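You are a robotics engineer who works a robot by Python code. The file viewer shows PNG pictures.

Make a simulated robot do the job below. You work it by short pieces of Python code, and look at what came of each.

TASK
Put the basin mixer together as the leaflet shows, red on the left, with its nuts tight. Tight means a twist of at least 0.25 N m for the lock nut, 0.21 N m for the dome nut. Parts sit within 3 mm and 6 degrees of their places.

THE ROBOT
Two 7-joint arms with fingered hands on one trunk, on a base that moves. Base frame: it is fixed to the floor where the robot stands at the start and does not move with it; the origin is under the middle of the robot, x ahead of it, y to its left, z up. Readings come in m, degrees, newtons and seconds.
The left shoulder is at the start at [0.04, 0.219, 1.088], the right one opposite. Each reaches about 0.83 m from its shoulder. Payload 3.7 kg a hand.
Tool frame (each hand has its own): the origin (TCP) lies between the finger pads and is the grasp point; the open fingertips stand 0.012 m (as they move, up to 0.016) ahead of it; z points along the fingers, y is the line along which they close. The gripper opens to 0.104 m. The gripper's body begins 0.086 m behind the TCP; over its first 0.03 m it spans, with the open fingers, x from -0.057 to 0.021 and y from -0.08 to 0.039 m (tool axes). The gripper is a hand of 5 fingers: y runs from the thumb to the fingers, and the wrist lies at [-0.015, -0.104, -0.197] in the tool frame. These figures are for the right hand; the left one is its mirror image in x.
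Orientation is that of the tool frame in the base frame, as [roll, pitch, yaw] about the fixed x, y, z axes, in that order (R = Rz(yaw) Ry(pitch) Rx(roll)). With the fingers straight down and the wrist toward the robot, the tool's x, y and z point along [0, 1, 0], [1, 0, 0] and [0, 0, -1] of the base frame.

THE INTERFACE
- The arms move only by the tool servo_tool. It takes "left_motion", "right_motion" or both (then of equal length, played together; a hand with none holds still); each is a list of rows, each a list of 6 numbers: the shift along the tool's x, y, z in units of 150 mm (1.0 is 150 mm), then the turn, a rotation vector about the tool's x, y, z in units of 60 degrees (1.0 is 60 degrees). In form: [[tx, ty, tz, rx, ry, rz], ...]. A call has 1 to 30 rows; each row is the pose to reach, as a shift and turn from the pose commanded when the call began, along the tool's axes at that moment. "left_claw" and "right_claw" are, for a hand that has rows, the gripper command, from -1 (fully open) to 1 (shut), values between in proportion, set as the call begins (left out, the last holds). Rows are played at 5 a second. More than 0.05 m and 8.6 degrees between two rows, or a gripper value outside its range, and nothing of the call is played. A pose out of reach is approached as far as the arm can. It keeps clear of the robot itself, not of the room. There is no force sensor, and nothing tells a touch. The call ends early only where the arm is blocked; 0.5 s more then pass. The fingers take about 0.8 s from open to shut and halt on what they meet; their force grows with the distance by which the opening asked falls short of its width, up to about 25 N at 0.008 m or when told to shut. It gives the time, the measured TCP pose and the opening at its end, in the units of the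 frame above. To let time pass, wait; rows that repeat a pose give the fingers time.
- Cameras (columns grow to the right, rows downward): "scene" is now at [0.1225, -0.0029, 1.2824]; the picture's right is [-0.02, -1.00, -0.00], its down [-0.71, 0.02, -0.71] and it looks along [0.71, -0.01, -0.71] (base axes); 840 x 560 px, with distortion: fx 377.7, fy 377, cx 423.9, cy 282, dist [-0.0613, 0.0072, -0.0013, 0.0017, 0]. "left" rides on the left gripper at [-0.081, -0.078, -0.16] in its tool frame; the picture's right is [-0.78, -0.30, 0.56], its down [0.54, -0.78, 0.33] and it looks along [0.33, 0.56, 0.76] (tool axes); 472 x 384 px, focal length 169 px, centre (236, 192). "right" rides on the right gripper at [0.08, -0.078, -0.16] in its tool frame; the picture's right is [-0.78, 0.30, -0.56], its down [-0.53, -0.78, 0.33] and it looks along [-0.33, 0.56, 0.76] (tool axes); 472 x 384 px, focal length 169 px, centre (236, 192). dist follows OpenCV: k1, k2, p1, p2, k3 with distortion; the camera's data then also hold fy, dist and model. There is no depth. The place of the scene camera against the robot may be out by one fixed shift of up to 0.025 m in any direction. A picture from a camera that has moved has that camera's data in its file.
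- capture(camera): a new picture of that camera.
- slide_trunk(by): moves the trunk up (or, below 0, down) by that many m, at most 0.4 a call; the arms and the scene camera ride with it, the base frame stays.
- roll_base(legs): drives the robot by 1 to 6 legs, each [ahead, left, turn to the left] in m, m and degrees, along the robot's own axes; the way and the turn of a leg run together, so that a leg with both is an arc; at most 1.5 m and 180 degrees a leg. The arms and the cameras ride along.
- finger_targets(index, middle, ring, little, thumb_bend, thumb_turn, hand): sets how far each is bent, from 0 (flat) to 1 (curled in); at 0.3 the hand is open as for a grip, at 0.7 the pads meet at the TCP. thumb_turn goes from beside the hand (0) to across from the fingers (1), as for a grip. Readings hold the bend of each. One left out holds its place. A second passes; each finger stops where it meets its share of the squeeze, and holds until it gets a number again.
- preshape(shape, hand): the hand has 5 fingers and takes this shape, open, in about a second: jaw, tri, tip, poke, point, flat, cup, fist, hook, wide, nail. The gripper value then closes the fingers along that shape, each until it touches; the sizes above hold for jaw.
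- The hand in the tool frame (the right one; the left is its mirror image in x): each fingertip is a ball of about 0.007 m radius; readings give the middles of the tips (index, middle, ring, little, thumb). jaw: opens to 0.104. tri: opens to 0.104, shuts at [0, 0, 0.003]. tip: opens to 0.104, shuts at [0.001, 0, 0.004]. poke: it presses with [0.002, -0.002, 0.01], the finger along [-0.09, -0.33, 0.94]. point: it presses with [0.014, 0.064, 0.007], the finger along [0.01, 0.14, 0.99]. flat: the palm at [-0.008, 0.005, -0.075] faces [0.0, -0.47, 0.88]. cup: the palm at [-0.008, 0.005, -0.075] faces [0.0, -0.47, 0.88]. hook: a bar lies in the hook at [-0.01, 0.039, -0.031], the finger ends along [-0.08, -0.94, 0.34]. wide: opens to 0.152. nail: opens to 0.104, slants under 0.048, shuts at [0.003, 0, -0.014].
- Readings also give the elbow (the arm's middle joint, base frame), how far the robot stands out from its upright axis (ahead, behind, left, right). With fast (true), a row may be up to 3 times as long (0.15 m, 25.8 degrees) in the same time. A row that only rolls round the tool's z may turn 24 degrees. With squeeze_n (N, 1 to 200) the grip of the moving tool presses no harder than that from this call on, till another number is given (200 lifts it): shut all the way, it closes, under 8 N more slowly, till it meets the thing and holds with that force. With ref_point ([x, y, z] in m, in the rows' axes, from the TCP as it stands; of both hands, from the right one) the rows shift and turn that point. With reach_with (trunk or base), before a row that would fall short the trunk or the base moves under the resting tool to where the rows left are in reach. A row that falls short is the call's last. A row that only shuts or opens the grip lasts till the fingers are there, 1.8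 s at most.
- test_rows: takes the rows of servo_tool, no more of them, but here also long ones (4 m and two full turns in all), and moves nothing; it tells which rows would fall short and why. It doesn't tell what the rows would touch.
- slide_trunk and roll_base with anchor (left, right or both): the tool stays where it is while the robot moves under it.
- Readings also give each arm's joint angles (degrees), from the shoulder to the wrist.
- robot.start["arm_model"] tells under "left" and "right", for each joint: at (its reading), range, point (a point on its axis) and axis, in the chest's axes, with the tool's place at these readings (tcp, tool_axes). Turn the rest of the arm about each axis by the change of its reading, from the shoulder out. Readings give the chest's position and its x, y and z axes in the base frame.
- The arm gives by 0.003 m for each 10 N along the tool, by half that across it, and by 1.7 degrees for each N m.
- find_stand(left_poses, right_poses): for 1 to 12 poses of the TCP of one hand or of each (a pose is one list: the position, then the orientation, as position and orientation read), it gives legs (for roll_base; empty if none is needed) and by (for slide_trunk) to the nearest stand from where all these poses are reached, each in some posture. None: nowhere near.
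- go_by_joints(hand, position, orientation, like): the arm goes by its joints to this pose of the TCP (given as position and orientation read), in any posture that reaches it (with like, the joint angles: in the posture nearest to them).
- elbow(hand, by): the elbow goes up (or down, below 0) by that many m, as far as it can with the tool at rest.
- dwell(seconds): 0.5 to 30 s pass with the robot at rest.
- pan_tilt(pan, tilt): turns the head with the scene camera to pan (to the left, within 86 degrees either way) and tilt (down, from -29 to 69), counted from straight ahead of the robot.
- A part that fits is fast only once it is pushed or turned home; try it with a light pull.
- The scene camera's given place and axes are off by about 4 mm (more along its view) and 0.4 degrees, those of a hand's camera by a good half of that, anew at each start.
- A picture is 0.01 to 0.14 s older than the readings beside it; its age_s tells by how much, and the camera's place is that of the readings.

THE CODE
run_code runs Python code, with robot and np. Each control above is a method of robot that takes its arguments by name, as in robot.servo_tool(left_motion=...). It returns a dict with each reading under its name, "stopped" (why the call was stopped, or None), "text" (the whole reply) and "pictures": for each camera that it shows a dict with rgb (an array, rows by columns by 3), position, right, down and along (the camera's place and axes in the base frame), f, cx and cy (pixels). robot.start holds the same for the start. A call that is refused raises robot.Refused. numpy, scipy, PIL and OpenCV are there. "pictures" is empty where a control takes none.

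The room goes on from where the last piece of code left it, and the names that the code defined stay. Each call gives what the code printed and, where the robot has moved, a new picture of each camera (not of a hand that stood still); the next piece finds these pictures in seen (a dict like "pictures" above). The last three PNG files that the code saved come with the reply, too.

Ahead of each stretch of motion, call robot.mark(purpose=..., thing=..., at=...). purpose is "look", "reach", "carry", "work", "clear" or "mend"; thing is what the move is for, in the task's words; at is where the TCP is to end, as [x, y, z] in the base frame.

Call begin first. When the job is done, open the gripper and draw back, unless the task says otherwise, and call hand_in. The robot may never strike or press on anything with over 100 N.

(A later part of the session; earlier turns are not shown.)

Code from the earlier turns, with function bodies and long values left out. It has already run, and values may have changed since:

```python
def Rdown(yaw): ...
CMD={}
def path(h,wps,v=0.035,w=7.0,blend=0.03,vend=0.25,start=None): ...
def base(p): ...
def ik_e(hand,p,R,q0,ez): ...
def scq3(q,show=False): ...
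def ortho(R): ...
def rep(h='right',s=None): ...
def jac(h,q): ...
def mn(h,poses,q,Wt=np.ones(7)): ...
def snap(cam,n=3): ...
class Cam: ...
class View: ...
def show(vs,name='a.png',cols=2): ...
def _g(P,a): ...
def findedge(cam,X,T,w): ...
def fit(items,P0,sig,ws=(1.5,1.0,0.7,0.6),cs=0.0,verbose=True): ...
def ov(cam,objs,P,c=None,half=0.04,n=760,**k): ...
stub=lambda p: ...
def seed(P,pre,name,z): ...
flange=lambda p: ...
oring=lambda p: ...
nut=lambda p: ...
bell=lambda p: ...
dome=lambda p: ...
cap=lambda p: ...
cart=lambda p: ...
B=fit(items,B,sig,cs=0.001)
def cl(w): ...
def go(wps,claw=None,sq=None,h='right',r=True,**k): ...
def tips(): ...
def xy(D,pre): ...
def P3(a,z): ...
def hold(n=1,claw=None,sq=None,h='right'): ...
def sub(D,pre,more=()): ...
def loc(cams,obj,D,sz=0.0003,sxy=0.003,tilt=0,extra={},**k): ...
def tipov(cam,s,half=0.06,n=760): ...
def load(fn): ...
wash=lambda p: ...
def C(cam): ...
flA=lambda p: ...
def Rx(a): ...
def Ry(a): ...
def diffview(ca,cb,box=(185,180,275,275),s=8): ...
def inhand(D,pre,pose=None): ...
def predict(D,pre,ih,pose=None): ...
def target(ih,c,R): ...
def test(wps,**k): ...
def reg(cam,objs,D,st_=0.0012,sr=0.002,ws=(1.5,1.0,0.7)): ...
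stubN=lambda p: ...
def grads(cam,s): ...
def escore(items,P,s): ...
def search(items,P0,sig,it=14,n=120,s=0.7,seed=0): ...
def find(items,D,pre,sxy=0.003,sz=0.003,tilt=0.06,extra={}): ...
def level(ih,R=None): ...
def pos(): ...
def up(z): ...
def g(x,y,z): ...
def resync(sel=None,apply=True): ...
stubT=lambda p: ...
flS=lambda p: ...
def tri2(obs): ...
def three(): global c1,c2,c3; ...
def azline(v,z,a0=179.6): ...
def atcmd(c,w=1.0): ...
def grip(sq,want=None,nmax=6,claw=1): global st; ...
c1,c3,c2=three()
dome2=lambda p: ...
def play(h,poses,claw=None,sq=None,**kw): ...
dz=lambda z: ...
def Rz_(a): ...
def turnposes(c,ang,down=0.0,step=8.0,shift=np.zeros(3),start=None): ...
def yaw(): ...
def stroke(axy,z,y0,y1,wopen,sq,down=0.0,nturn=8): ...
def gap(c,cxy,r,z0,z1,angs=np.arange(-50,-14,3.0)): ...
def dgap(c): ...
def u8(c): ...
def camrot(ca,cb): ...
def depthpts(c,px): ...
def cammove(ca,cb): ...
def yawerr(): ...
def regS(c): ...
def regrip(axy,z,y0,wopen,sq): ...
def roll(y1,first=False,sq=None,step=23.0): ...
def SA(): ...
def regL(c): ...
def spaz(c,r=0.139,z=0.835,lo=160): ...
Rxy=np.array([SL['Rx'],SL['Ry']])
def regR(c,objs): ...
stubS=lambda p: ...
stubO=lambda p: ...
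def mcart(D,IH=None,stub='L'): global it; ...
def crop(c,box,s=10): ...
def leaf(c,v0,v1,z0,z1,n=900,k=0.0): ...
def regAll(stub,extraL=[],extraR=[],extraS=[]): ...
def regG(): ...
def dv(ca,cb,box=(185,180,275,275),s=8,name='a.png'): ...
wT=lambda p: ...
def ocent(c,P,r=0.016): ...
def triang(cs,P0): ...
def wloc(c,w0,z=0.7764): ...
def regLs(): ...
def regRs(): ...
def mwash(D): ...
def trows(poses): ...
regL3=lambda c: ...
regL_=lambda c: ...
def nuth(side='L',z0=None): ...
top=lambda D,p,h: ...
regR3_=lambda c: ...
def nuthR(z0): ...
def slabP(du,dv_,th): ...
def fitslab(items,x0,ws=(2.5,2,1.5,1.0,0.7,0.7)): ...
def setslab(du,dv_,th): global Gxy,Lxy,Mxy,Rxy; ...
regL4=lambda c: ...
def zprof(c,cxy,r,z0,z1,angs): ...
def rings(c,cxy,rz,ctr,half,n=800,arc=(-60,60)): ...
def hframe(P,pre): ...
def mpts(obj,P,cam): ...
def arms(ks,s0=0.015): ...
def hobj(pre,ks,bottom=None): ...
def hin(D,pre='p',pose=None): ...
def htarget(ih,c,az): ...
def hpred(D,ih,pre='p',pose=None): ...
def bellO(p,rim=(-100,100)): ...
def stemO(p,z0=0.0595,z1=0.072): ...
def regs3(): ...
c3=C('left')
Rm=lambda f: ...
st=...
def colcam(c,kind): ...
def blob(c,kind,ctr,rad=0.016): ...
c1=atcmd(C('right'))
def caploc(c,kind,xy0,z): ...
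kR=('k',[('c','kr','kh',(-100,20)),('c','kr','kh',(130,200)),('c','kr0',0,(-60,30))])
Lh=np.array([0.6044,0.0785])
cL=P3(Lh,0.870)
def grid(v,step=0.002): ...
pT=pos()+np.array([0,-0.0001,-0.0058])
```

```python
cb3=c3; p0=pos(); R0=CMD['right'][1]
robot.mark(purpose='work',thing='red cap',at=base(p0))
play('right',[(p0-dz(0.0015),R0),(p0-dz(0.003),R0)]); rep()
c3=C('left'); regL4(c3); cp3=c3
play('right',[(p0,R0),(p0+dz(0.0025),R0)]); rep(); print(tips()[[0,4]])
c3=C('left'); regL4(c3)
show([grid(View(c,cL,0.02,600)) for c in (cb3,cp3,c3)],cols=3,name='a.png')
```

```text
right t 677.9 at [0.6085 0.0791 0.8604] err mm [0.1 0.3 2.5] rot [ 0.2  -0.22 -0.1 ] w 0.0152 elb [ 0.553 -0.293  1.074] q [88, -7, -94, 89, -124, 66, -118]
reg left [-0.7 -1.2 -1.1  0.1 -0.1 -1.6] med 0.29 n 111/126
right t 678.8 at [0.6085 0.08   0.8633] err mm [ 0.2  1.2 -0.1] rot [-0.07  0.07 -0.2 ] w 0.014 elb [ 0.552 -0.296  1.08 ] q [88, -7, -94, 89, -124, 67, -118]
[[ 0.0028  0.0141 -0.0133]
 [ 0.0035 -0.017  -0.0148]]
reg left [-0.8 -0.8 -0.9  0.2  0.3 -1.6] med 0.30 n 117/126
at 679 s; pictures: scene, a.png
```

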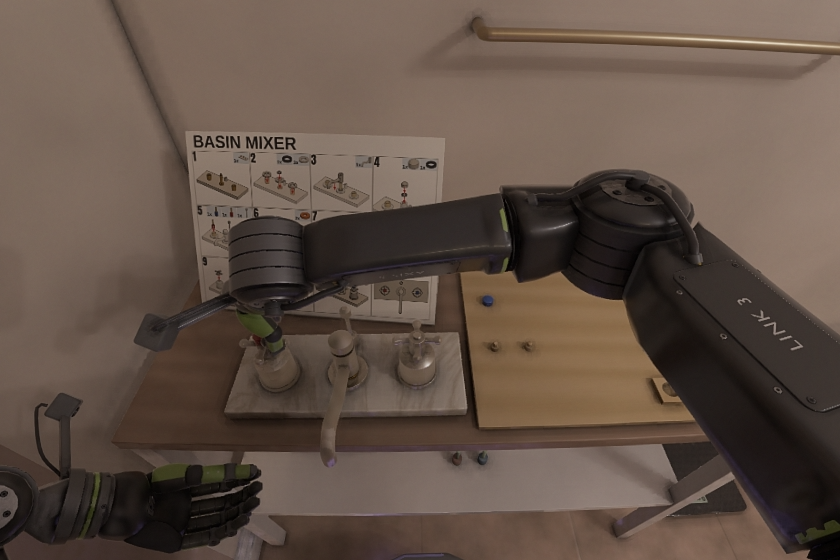

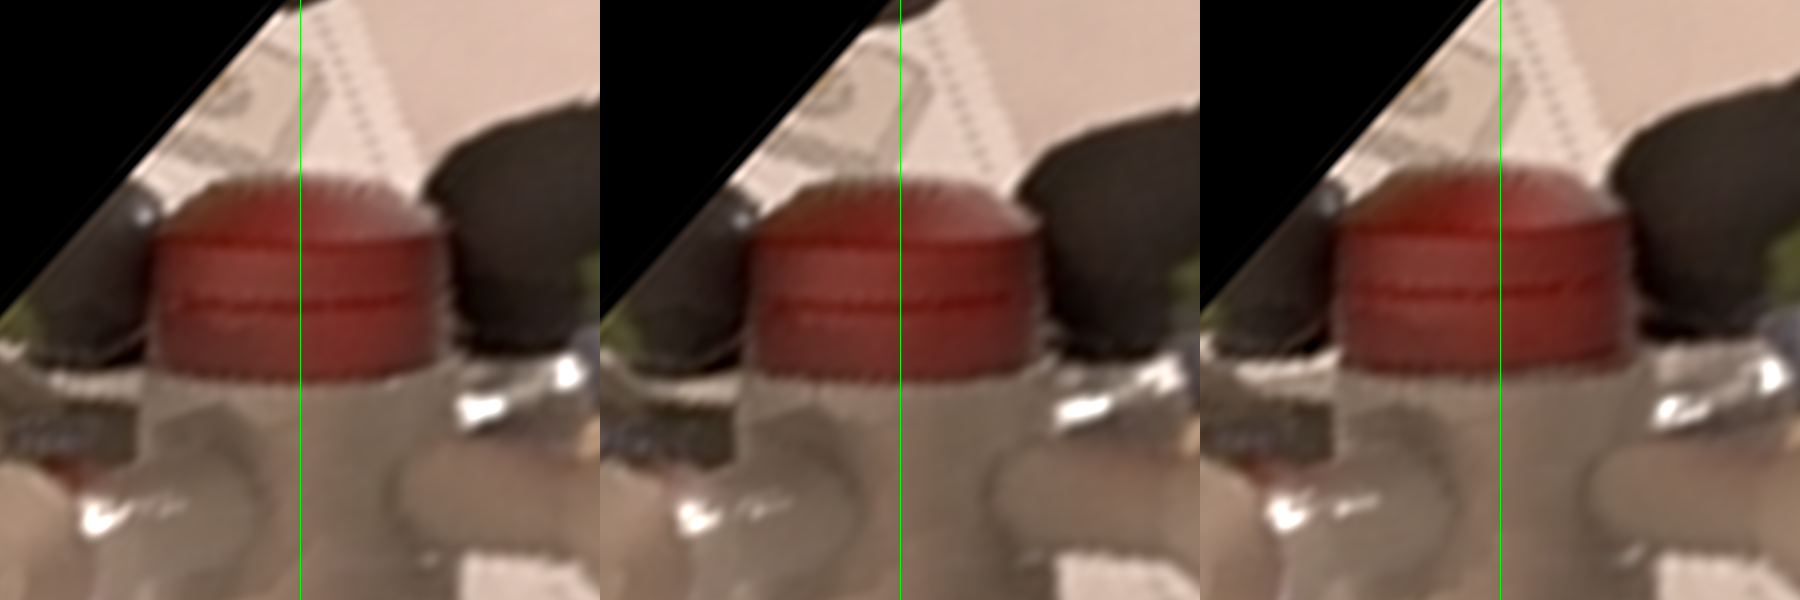

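```python
robot.mark(purpose='work',thing='red cap',at=base(p0+dz(0.007)))
play('right',[(p0-dz(0.0005),R0)])
play('right',[(p0,R0),(p0+dz(0.001),R0)],claw=cl(0.030)); rep()
assert st['right_grip_width']>0.022
go([(p0+dz(0.018),None,0.008)])
c3=C('left'); regL4(c3); cfr=c3
hold(1,claw=1,sq=20); print(tips()[[0,4]])
c3=C('left'); regL4(c3); c1=atcmd(C('right'))
cL=P3(Lh,0.876)
show([grid(View(c,cL,0.025,600)) for c in (cfr,c3,c1)],cols=3,name='a.png')
```

```text
right t 680.7 at [0.611  0.078  0.8606] err mm [ 2.6 -0.8 -1.3] rot [-0.07  0.07 -0.2 ] w 0.0308 elb [ 0.553 -0.296  1.08 ] q [88, -7, -94, 89, -124, 67, -118]
right t 681.8 at [0.6087 0.0806 0.8773] err mm [ 0.3  1.8 -1.6] rot [-0.07  0.07 -0.2 ] w 0.0308 elb [ 0.555 -0.296  1.087] q [90, -7, -92, 89, -122, 68, -118]
reg left [-0.8 -1.2 -0.9 -0.1  0.3 -1. ] med 0.21 n 118/126
right t 683.7 at [0.6086 0.0805 0.877 ] err mm [ 0.3  1.7 -1.9] rot [-0.07  0.07 -0.2 ] w 0.0001 elb [ 0.555 -0.296  1.087] q [90, -7, -92, 89, -122, 68, -118]
[[ 0.0038  0.0037 -0.013 ]
 [ 0.003  -0.0069 -0.0143]]
reg left [-0.9 -0.4 -0.7  0.2  0.2 -1.7] med 0.25 n 112/126
at 684 s; pictures: scene, right, a.png
```

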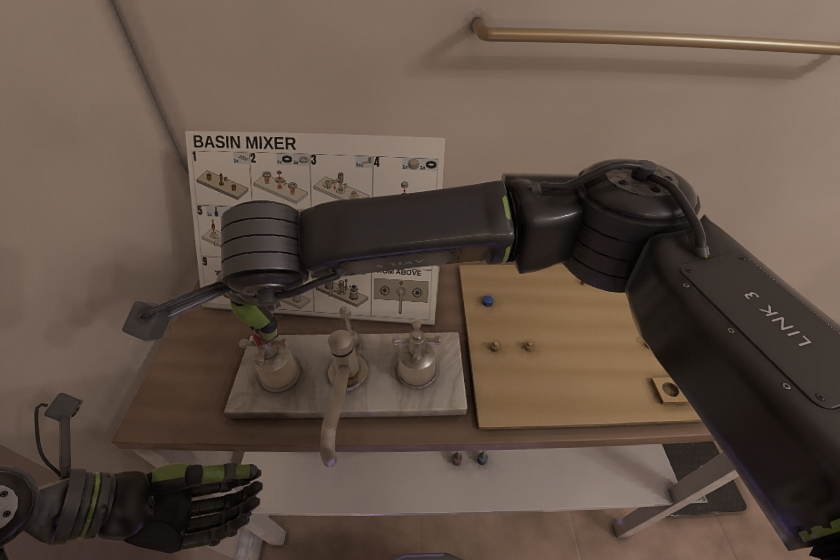

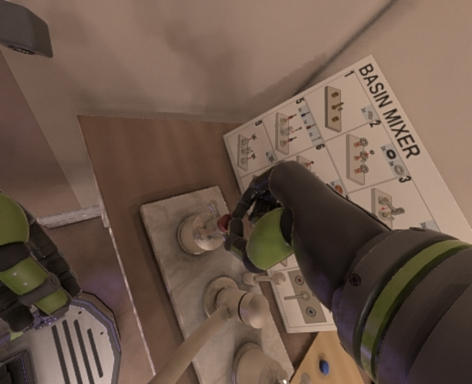

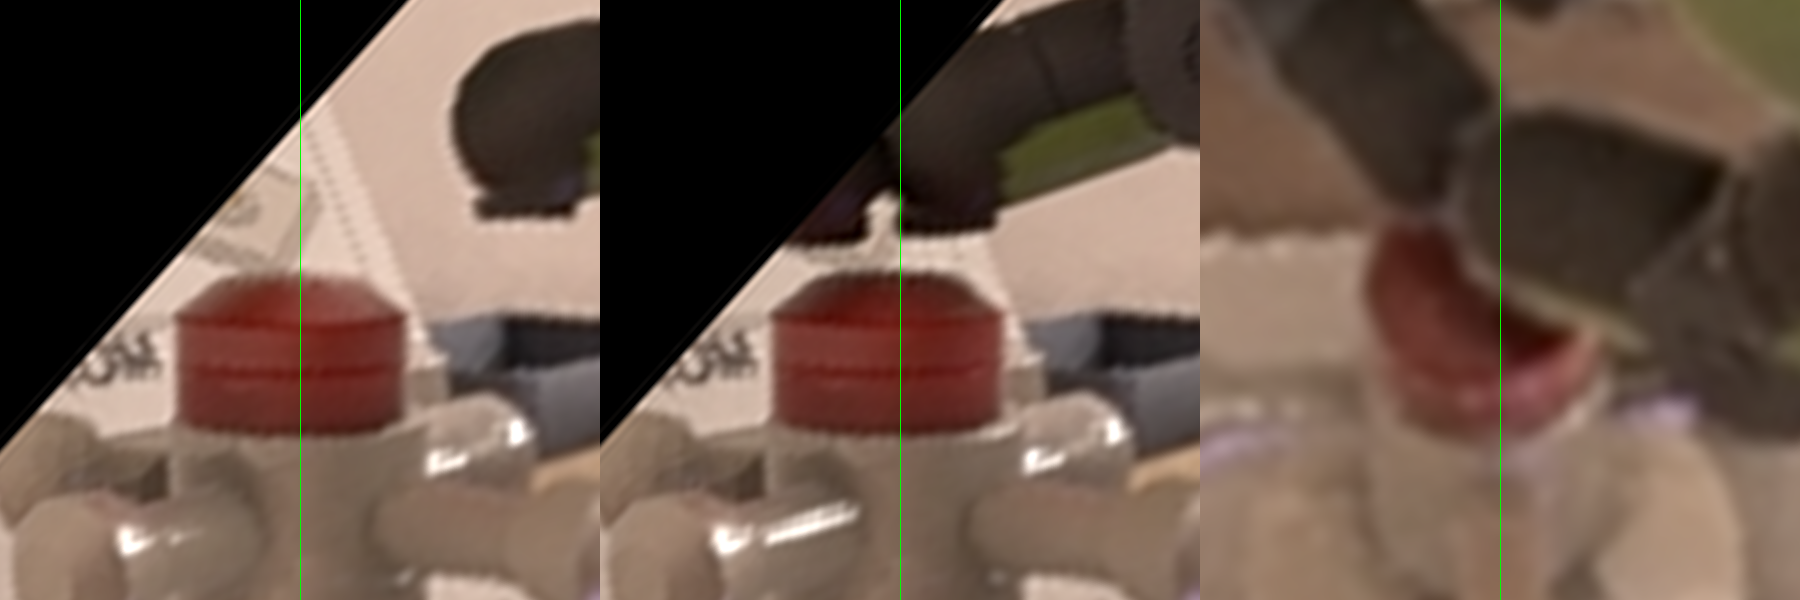

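```python
pz=pos()
go([(pz-dz(0.008),None,0.003)]); print(tips()[[0,4]])
c3=C('left'); regL4(c3)
show([grid(View(c,cL-dz(0.01),0.035,700)) for c in (cfr,c3)],cols=2,name='a.png')
```

```text
right t 685.0 at [0.6097 0.0803 0.8727] err mm [1.4 1.5 1.8] rot [ 0.   0.  -0.2] w 0.0001 elb [ 0.552 -0.298  1.084] q [89, -7, -93, 89, -123, 67, -118]
[[ 0.0035  0.0028 -0.0147]
 [ 0.0026 -0.0066 -0.015 ]]
reg left [-0.6 -1.4 -1.2 -0.4  0.2 -0.8] med 0.21 n 110/126
at 685 s; pictures: scene, right, a.png
```

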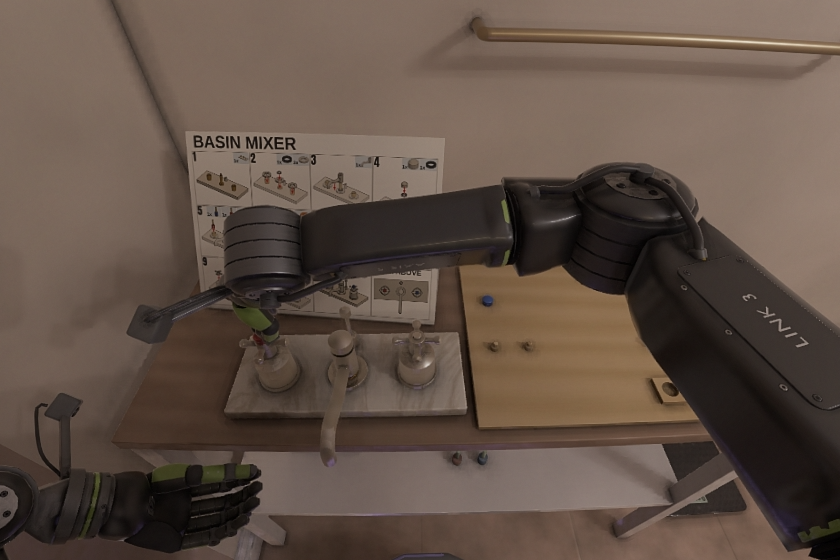

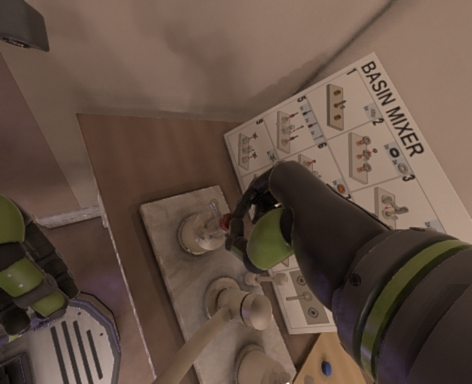

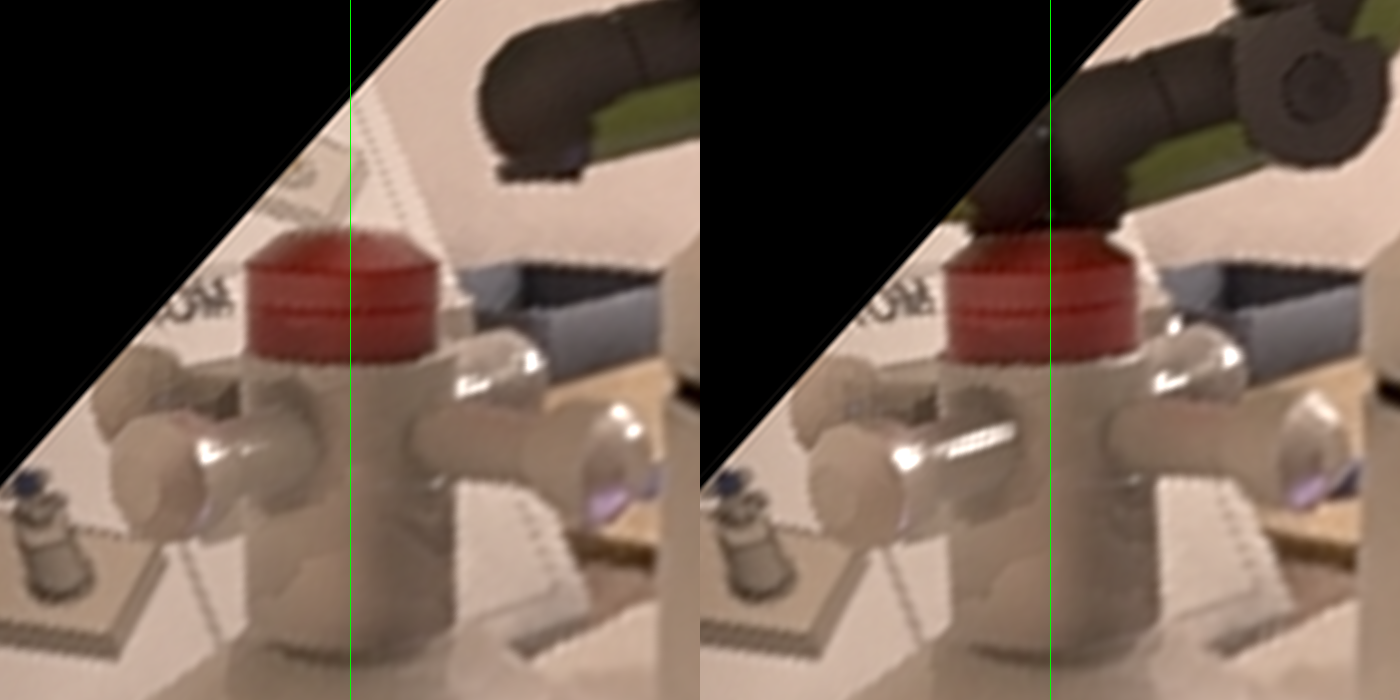

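```python
robot.mark(purpose='clear',thing='red cap',at=base(pos()+dz(0.015)))
go([(pos()+dz(0.016),None,0.008)])
kb=np.array([B['kbx'],B['kby']]); yk=22; xo=Rdown(yk)[:2,0]
pT=P3(kb-0.0025*xo,0.778)
wps=[(P3((0.61,0.05),0.898),None,0.03),(P3((0.625,-0.16),0.898),Rdown(32),0.04),(P3((0.70,-0.235),0.868),Rdown(25),0.035),(P3(pT[:2],0.82),Rdown(yk),0.03),(pT,Rdown(yk),0.015)]
if test(wps+[(P3(kb,0.76),None)]):
    robot.mark(purpose='reach',thing='blue cap',at=base(pT))
    go(wps,claw=cl(0.031)); print(tips()[[0,4]])
    three(); atcmd(c1); regL4(c3)
    kc=caploc(c1,'blue',kb,0.7715); print(kc)
    kO2=('k',[('c','kr','kh',(100,260)),('c','kr',0,(-75,75))])
    Dk=dict(kx=kc[0],ky=kc[1],kz=0.7655,kr=0.0097,kh=0.0082)
    Dk=fit([(c1,kO2)],Dk,dict(kx=0.001,ky=0.001),ws=(1.5,1,.7))
    T=tips(); v=ov(c1,[kO2],Dk,P3(kc,0.772),0.035,700); v.dots(np.array([pos()+CMD['right'][1]@T[i] for i in (0,4)]),(255,255,0),3)
    show([v,grid(View(c3,P3(Lh,0.85),0.045,700))])
```

```text
right t 686.3 at [0.6092 0.0804 0.8865] err mm [ 0.8  1.7 -0.4] rot [-0.07  0.07 -0.2 ] w 0.0001 elb [ 0.551 -0.299  1.088] q [90, -7, -91, 90, -121, 69, -119]
18 every row is in reach
right t 690.1 at [ 0.7587 -0.253   0.7792] err mm [ 1.6 -0.4  1.2] rot [-0.35  0.07  0.2 ] w 0.0315 elb [ 0.496 -0.537  1.036] q [79, 39, -95, 95, -126, 51, -133]
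[[ 0.0019  0.0233 -0.0142]
 [ 0.0016 -0.0238 -0.0148]]
reg left [-0.1 -1.3 -0.8  1.2 -0.4 -2.9] med 0.30 n 118/126
[ 0.7566 -0.2502]
kx=756.7(0.2) ky=-250.0(0.2) | med res 0.22 px
at 690 s; pictures: scene, right, a.png
```

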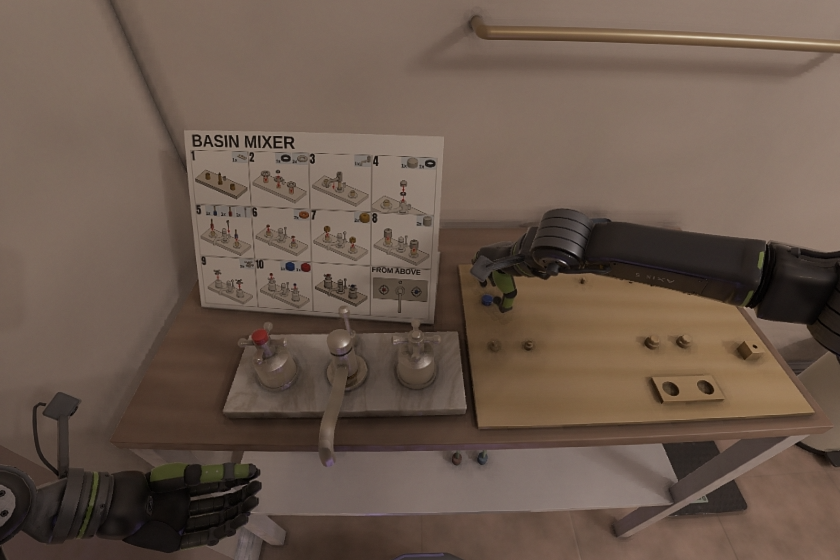

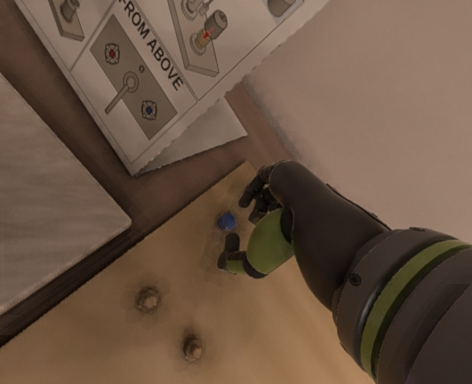

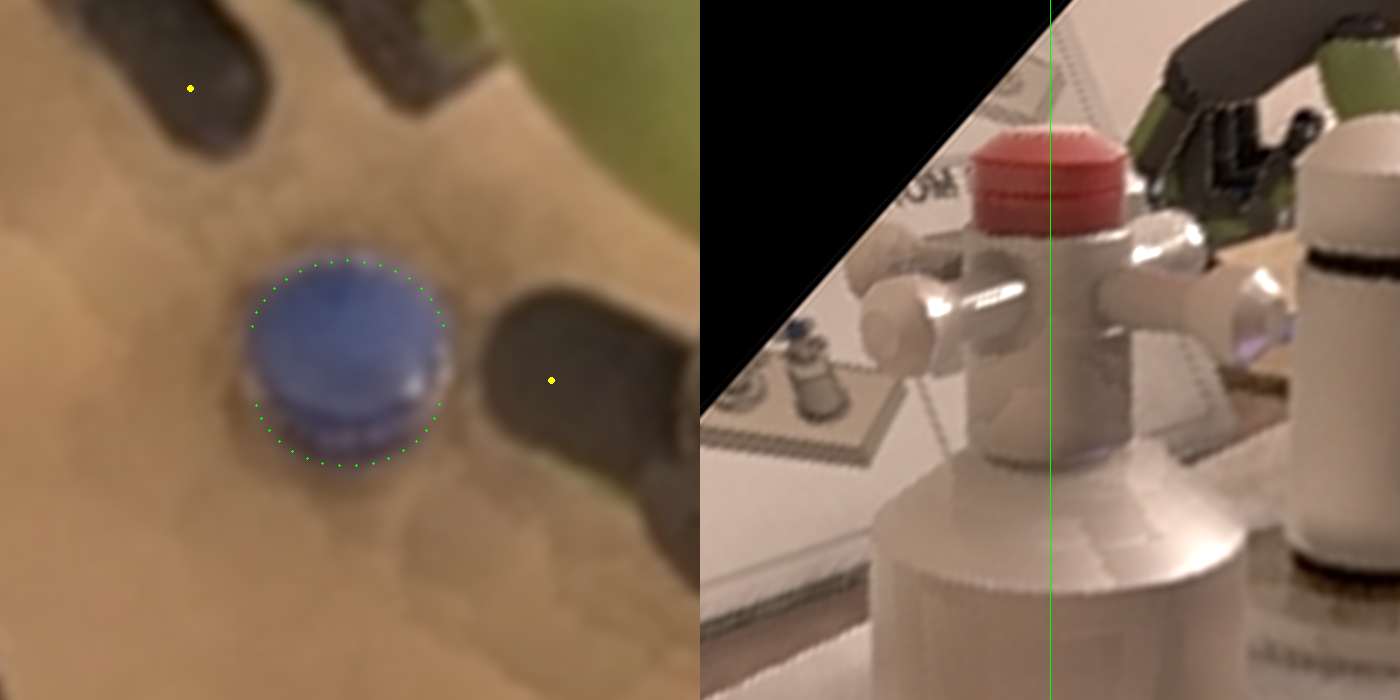

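```python
kc=(kc+np.array([Dk['kx'],Dk['ky']]))/2; R=CMD['right'][1]
pT=P3(kc-(R@np.array([0.0026,-0.0006,0]))[:2],0.7600); print(pT-pos()); assert np.linalg.norm((pT-pos())[:2])<0.003
robot.mark(purpose='reach',thing='blue cap',at=base(pT))
go([(pT+dz(0.008),None,0.006),(pT,None,0.004)])
grip(5,want=0.026); assert 0.011<st['right_grip_width']<0.022
c1=atcmd(C('right')); cgrip=c1
robot.mark(purpose='carry',thing='blue cap',at=base(P3(Rxy,0.8615)))
play('right',[(pos()+dz(0.004),R),(pos()+dz(0.010),R),(pos()+dz(0.018),R)]); rep(); print(tips()[[0,4]])
three(); atcmd(c1); cc_=pos()+dz(0.009)
p_=pos()+R@np.array([0.0027,-0.001,-0.005])
Dk=dict(kx=p_[0],ky=p_[1],kz=p_[2],kr=0.0101,kr0=0.0093,kh=0.0081,ka=0,kb=0)
Dk=search([(c1,kR)],Dk,dict(kx=0.001,ky=0.001)); Dk=fit([(c1,kR)],Dk,dict(kx=0.001,ky=0.001),ws=(.8,.6)); IH=inhand(Dk,'k'); print(IH)
show([ov(c1,[kR],Dk,cc_,0.03,600),View(c2,cc_,0.03,600),View(c3,cc_,0.04,600)],cols=3)
```

```text
[ 0.0012  0.0004 -0.018 ]
right t 691.7 at [ 0.7579 -0.2537  0.7605] err mm [-0.3 -1.4  0.5] rot [-0.22  0.02  0.2 ] w 0.0315 elb [ 0.496 -0.535  1.028] q [77, 38, -96, 94, -128, 50, -132]
right t 693.4 at [ 0.7574 -0.2537  0.7605] err mm [-0.8 -1.5  0.5] rot [-0.35  0.07  0.2 ] w 0.0141 elb [ 0.496 -0.535  1.028] q [77, 38, -96, 94, -128, 50, -132]
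 w 0.0142
[[ 0.0033  0.0138 -0.0122]
 [-0.0084 -0.0027 -0.0543]
 [ 0.003  -0.016  -0.0145]]
right t 694.9 at [ 0.7577 -0.2544  0.7791] err mm [-0.5 -2.2  1.1] rot [-0.35  0.07  0.2 ] w 0.0142 elb [ 0.497 -0.537  1.034] q [79, 39, -95, 95, -126, 51, -133]
[[ 0.0033  0.0138 -0.0122]
 [ 0.003  -0.016  -0.0145]]
kx=756.0(0.2) ky=-248.3(0.2) | med res 0.11 px
(array([ 0.0045, -0.0005, -0.005 ]), array([ 0.,  0., -1.]))
at 695 s; pictures: scene, right, a.png
```

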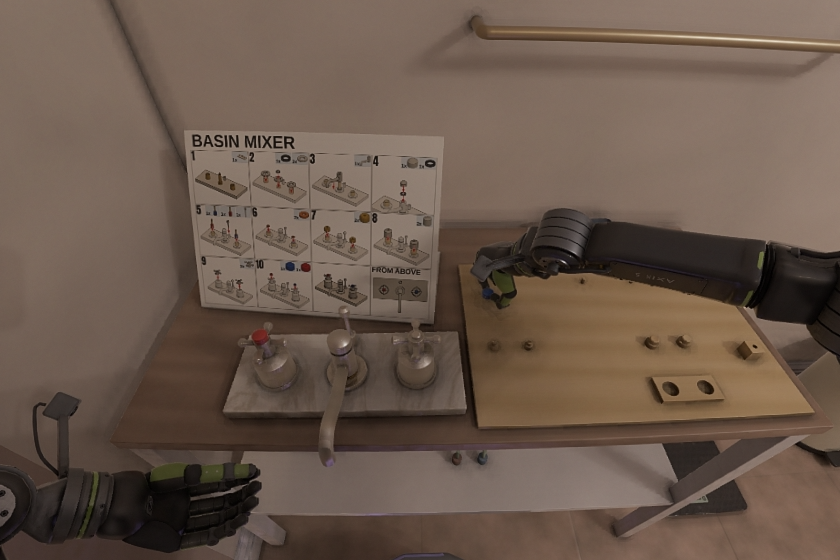

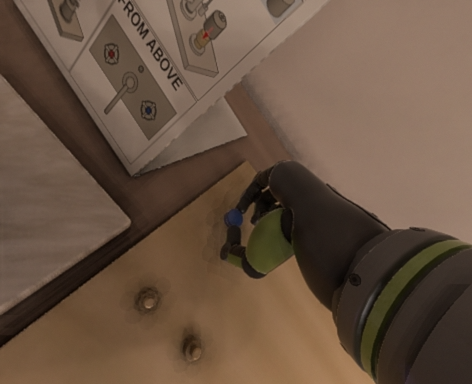

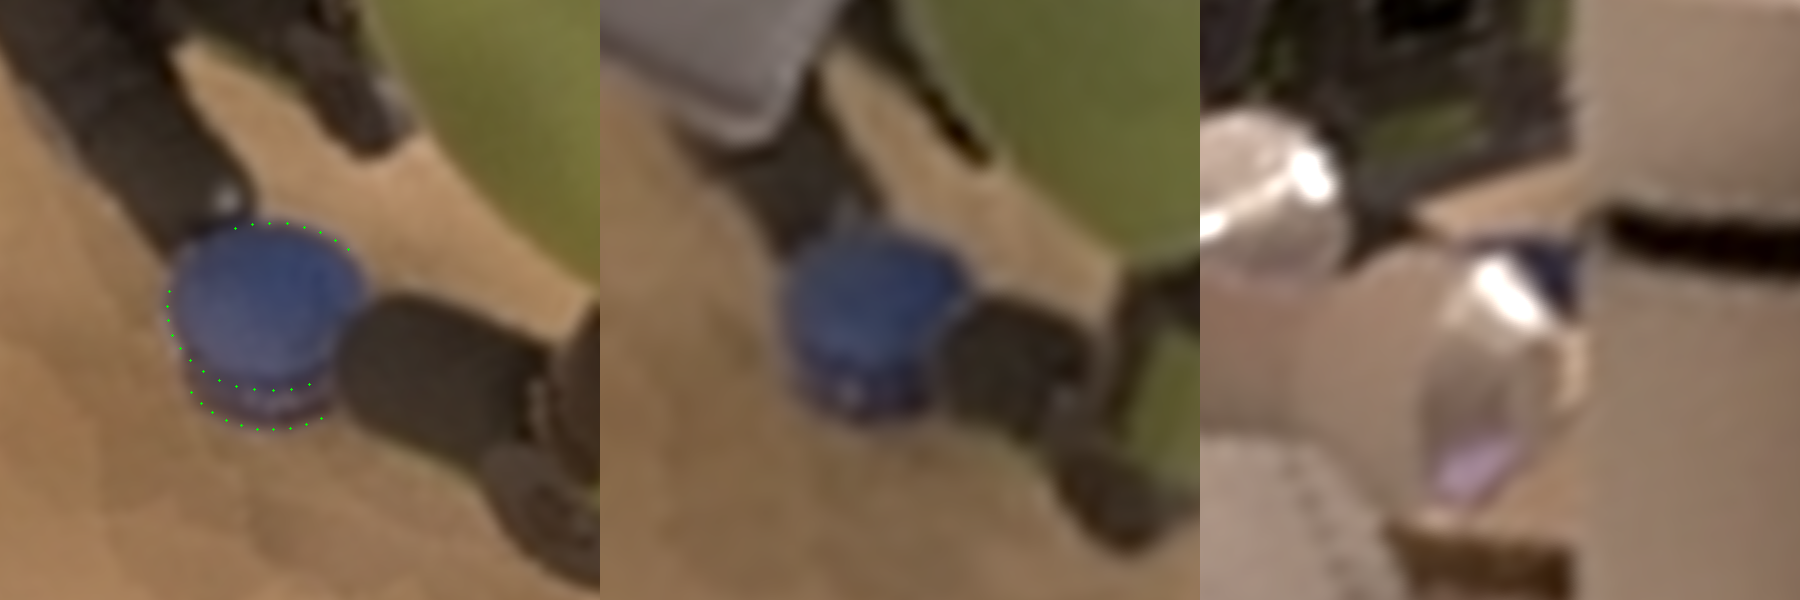

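```python
Rh=np.array([0.6062,-0.1236])
pT,RT=target(IH,P3(Rh+[0.0022,0.0001],0.8752),Rdown(35))
p0=pos()
wps=[(p0+np.array([-0.003,0,0.035]),None,0.015),(P3((0.70,-0.225),0.878),Rdown(27),0.028),(P3(pT[:2]+[0.012,-0.014],0.892),RT,0.028),(P3(pT[:2],0.886),RT,0.012),(pT,RT,0.007)]
ps=path('right',wps); print([tuple(np.round(p,3).tolist()) for p,R in ps])
if test(wps):
    go(wps); print(tips()[[0,4]])
    regs3(); cR=P3(Rh,0.870)
    show([grid(View(c3,cR,0.02,600)),grid(View(c1,cR,0.025,600)),grid(View(c2,cR,0.025,600))],cols=3,name='a.png')
```

```text
[(0.758, -0.252, 0.782), (0.757, -0.252, 0.792), (0.754, -0.252, 0.807), (0.745, -0.247, 0.824), (0.729, -0.239, 0.844), (0.712, -0.231, 0.863), (0.695, -0.218, 0.876), (0.677, -0.2, 0.882), (0.659, -0.18, 0.885), (0.641, -0.16, 0.889), (0.626, -0.144, 0.89), (0.616, -0.133, 0.888), (0.612, -0.128, 0.883), (0.611, -0.127, 0.877), (0.611, -0.127, 0.872), (0.611, -0.127, 0.87)]
16 every row is in reach
right t 698.4 at [ 0.6125 -0.1267  0.8711] err mm [1.1 0.2 0.9] rot [ 0.06 -0.08 -0.2 ] w 0.0142 elb [ 0.528 -0.494  1.079] q [88, 29, -92, 122, -126, 70, -116]
[[ 0.0033  0.0138 -0.0122]
 [ 0.003  -0.016  -0.0145]]
reg right [-0.6 -0.8 -1.5 -1.   0.9 -1. ] med 0.21 n 169/191
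reg left [-1.1 -1.5 -0.7  0.7  1.5 -1.6] med 0.25 n 108/126
reg scene [-1.4 -0.4  0.2  0.6  1.6 -2. ] med 0.25 n 108/123
at 698 s; pictures: scene, right, a.png
```

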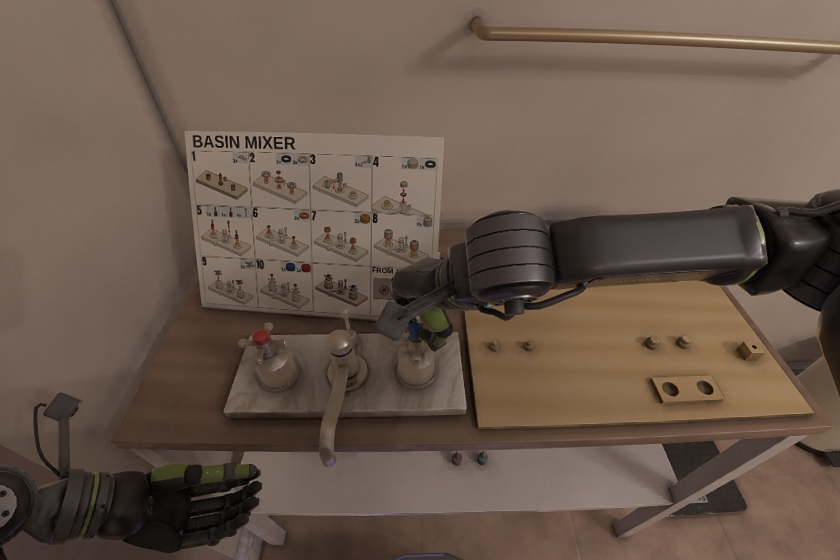

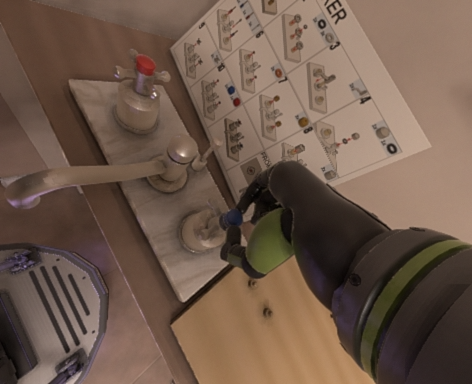

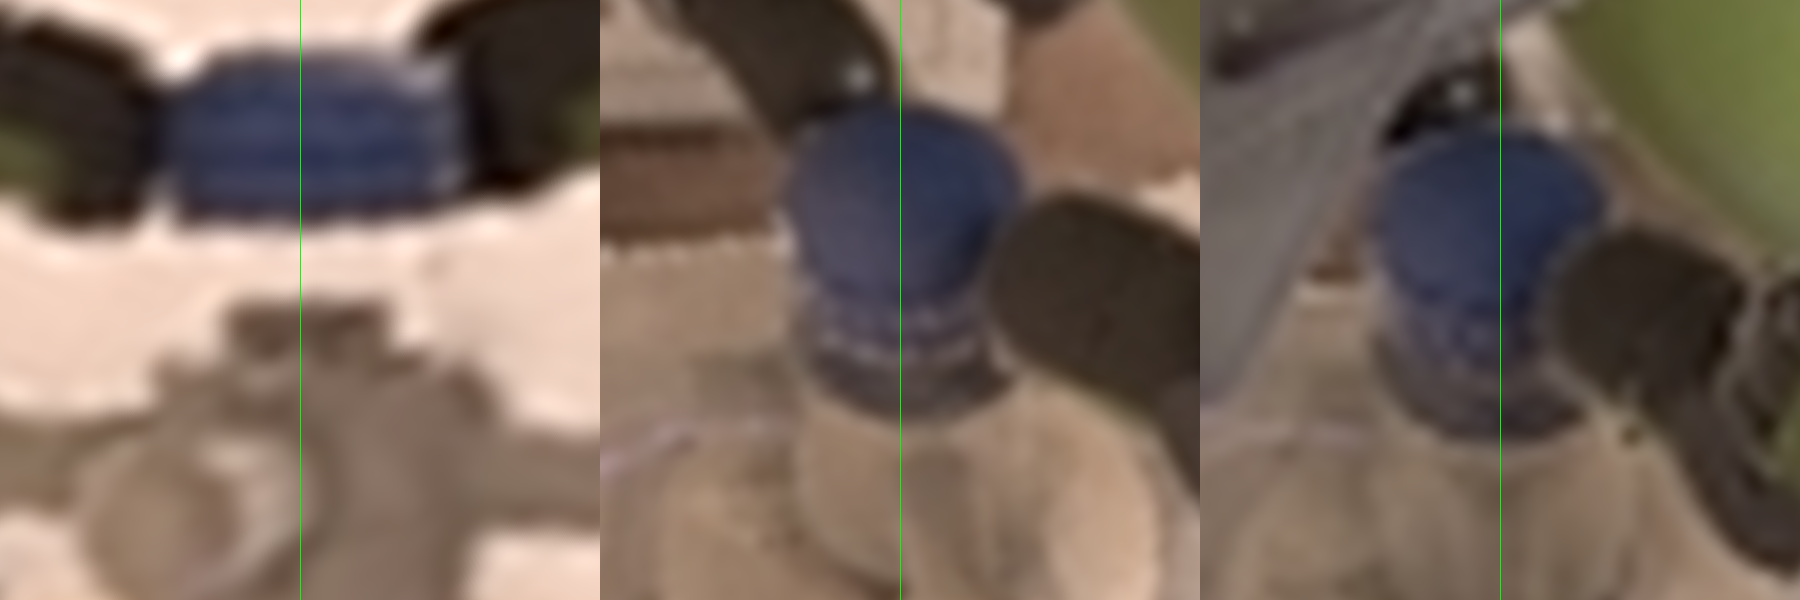

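```python
Dc=dict(kx=0,ky=0,kz=0); p_=pos()+CMD['right'][1]@IH[0]
Dc=dict(kx=p_[0],ky=p_[1],kz=p_[2],ka=0.045*0.95,kb=0.045*0.31); IH2=inhand(Dc,'k')
pT,RT=target(IH2,p_+np.array([0.0010,-0.0007,-0.0040]),level(IH2)); print(pT-pos())
go([(pT,RT,0.002)],w=1.5)
regs3()
show([grid(View(c3,cR,0.02,600)),grid(View(c1,cR,0.025,600)),grid(View(c2,cR,0.025,600))],cols=3,name='a.png')
```

```text
[ 0.0012 -0.0006 -0.0039]
right t 699.5 at [ 0.6124 -0.1281  0.8661] err mm [-0.2 -0.6 -0.2] rot [-0.38 -0.07 -0.19] w 0.0142 elb [ 0.526 -0.494  1.072] q [87, 30, -93, 124, -130, 70, -114]
reg right [-1.1 -1.5 -0.1  0.7  0.8 -4.3] med 0.38 n 171/191
reg left [-1.1 -1.4 -0.7  0.8  1.5 -1.5] med 0.20 n 107/126
reg scene [-1.3 -0.4  0.2  0.6  1.6 -2.3] med 0.22 n 108/123
at 700 s; pictures: scene, right, a.png
```

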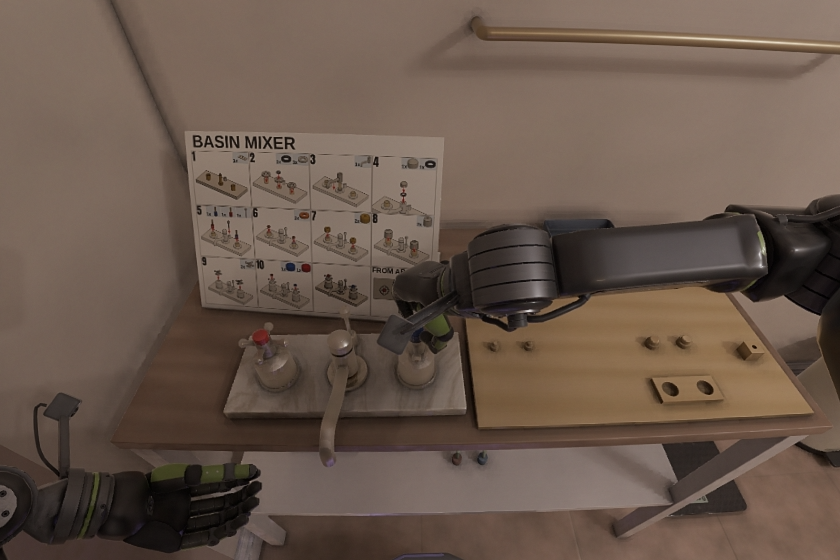

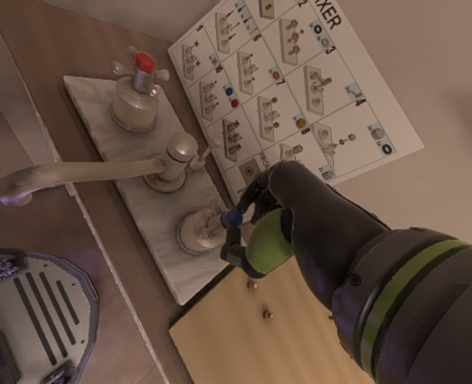

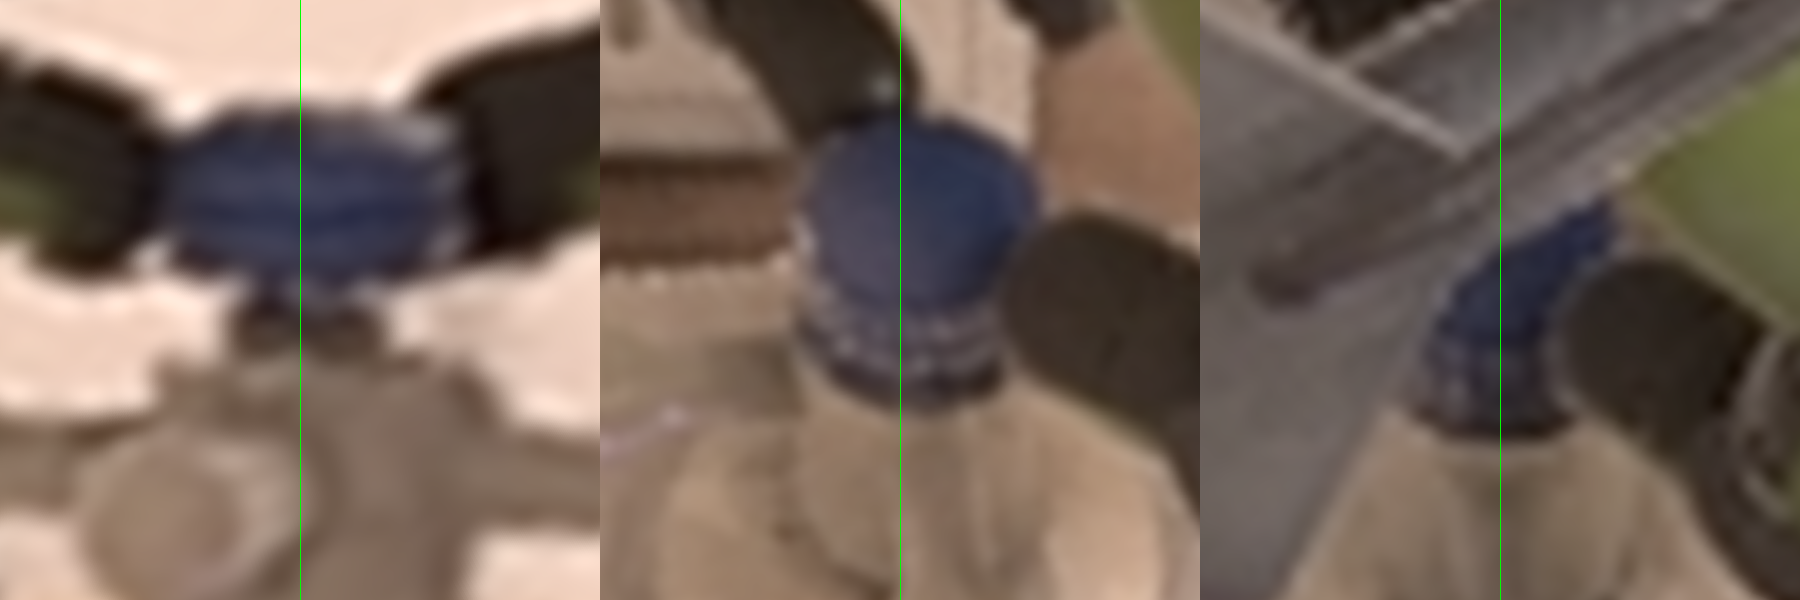

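```python
p0=pos()+np.array([0.0004,0.0003,0]); R0=CMD['right'][1]
play('right',[(p0-dz(d),R0) for d in (0.0005,0.0015,0.003,0.0045,0.006,0.0067)]); rep(); print(tips()[[0,4]])
regs3()
show([grid(View(c3,cR,0.02,600)),grid(View(c1,cR,0.025,600)),grid(View(c2,cR,0.025,600))],cols=3,name='a.png')
```

```text
right t 700.9 at [ 0.613  -0.1273  0.8605] err mm [-0.  -0.1  0.9] rot [-0.32 -0.15 -0.18] w 0.0141 elb [ 0.526 -0.494  1.068] q [87, 30, -93, 123, -131, 70, -114]
[[ 0.002   0.0138 -0.014 ]
 [ 0.003  -0.016  -0.0145]]
reg right [-0.4 -1.7 -1.1 -2.5  0.8  0.2] med 0.35 n 177/191
reg left [-1.1 -1.  -0.6  0.9  1.  -1.6] med 0.32 n 107/126
reg scene [-1.6 -0.5  0.5  1.   1.7 -2.7] med 0.22 n 108/123
at 701 s; pictures: scene, right, a.png
```

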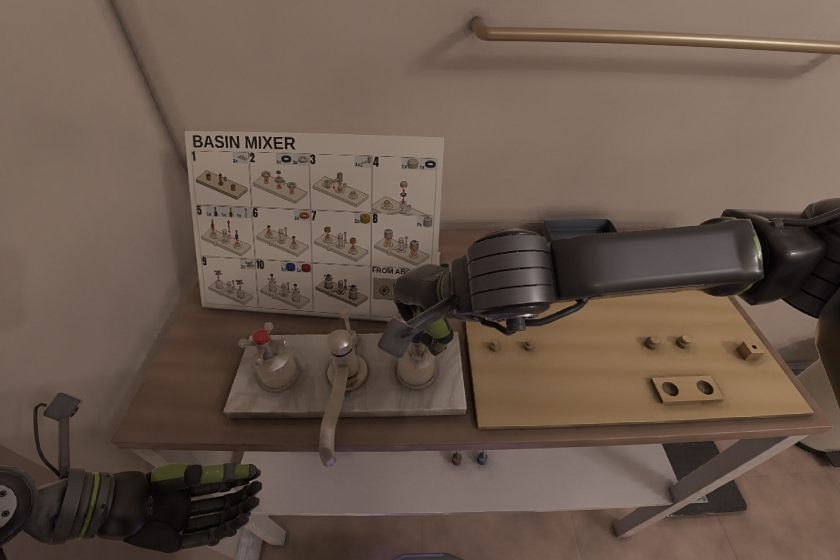

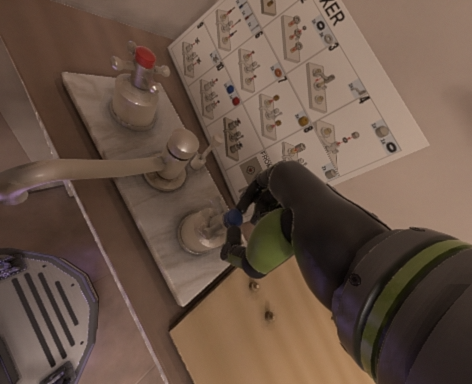

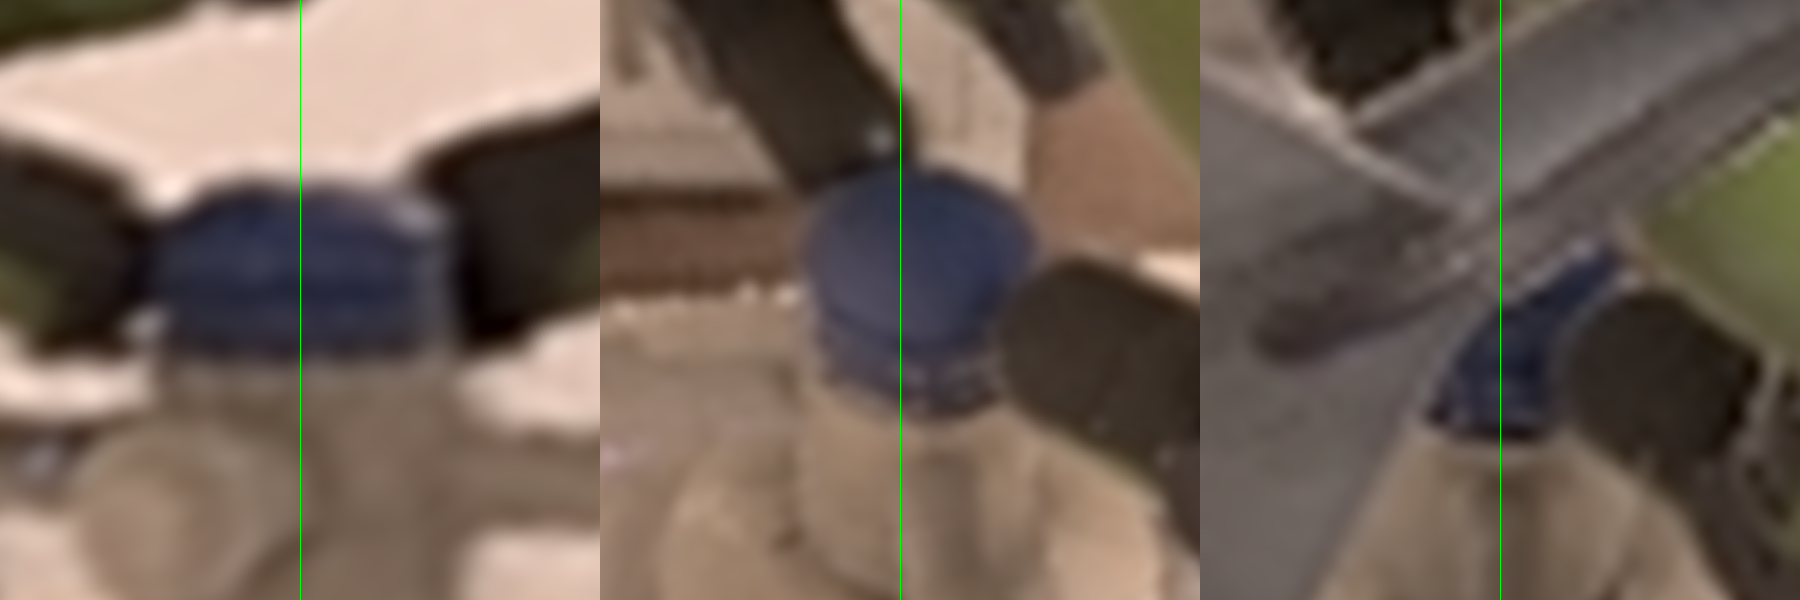

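```python
p0=pos(); R0=CMD['right'][1]
robot.mark(purpose='work',thing='blue cap',at=base(p0+dz(0.010)))
play('right',[(p0+dz(0.0005),R0),(p0+dz(0.001),R0)],claw=cl(0.030)); rep()
assert st['right_grip_width']>0.022
p1=p0+0.0012*R0[:,0]
go([(p1+dz(0.0185),None,0.008)])
hold(1,claw=1,sq=20); print(tips()[[0,4]]); assert st['right_grip_width']<0.004
c3=C('left'); regL4(c3); cfr=c3
go([(p1+dz(0.010),None,0.003)]); print(tips()[[0,4]])
c3=C('left'); regL4(c3)
show([grid(View(c,cR,0.03,700)) for c in (cfr,c3)],cols=2,name='a.png')
```

```text
right t 702.5 at [ 0.6131 -0.1274  0.86  ] err mm [ 0.1 -0.2 -0.6] rot [-0.38 -0.07 -0.19] w 0.031 elb [ 0.526 -0.494  1.068] q [87, 30, -93, 123, -131, 70, -114]
right t 703.8 at [ 0.6127 -0.1255  0.8792] err mm [0.4 0.7 1.1] rot [-0.38 -0.07 -0.19] w 0.031 elb [ 0.527 -0.494  1.078] q [89, 30, -92, 124, -128, 71, -114]
right t 705.7 at [ 0.6129 -0.1257  0.8794] err mm [0.6 0.5 1.3] rot [-0.38 -0.07 -0.19] w 0.0 elb [ 0.527 -0.494  1.078] q [89, 30, -92, 124, -128, 71, -114]
[[ 0.004   0.0048 -0.0134]
 [ 0.0018 -0.0064 -0.0152]]
reg left [-1.1 -1.4 -0.8  0.8  1.5 -1.5] med 0.21 n 109/126
right t 707.2 at [ 0.6122 -0.1265  0.8724] err mm [-0.2 -0.3  2.8] rot [-0.16 -0.03 -0.18] w 0.0 elb [ 0.527 -0.491  1.078] q [88, 29, -92, 124, -129, 70, -114]
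[[ 0.0042  0.0027 -0.0138]
 [ 0.0022 -0.007  -0.015 ]]
reg left [-0.5 -1.  -0.7  1.1  0.3 -2. ] med 0.30 n 106/126
at 707 s; pictures: scene, right, a.png
```

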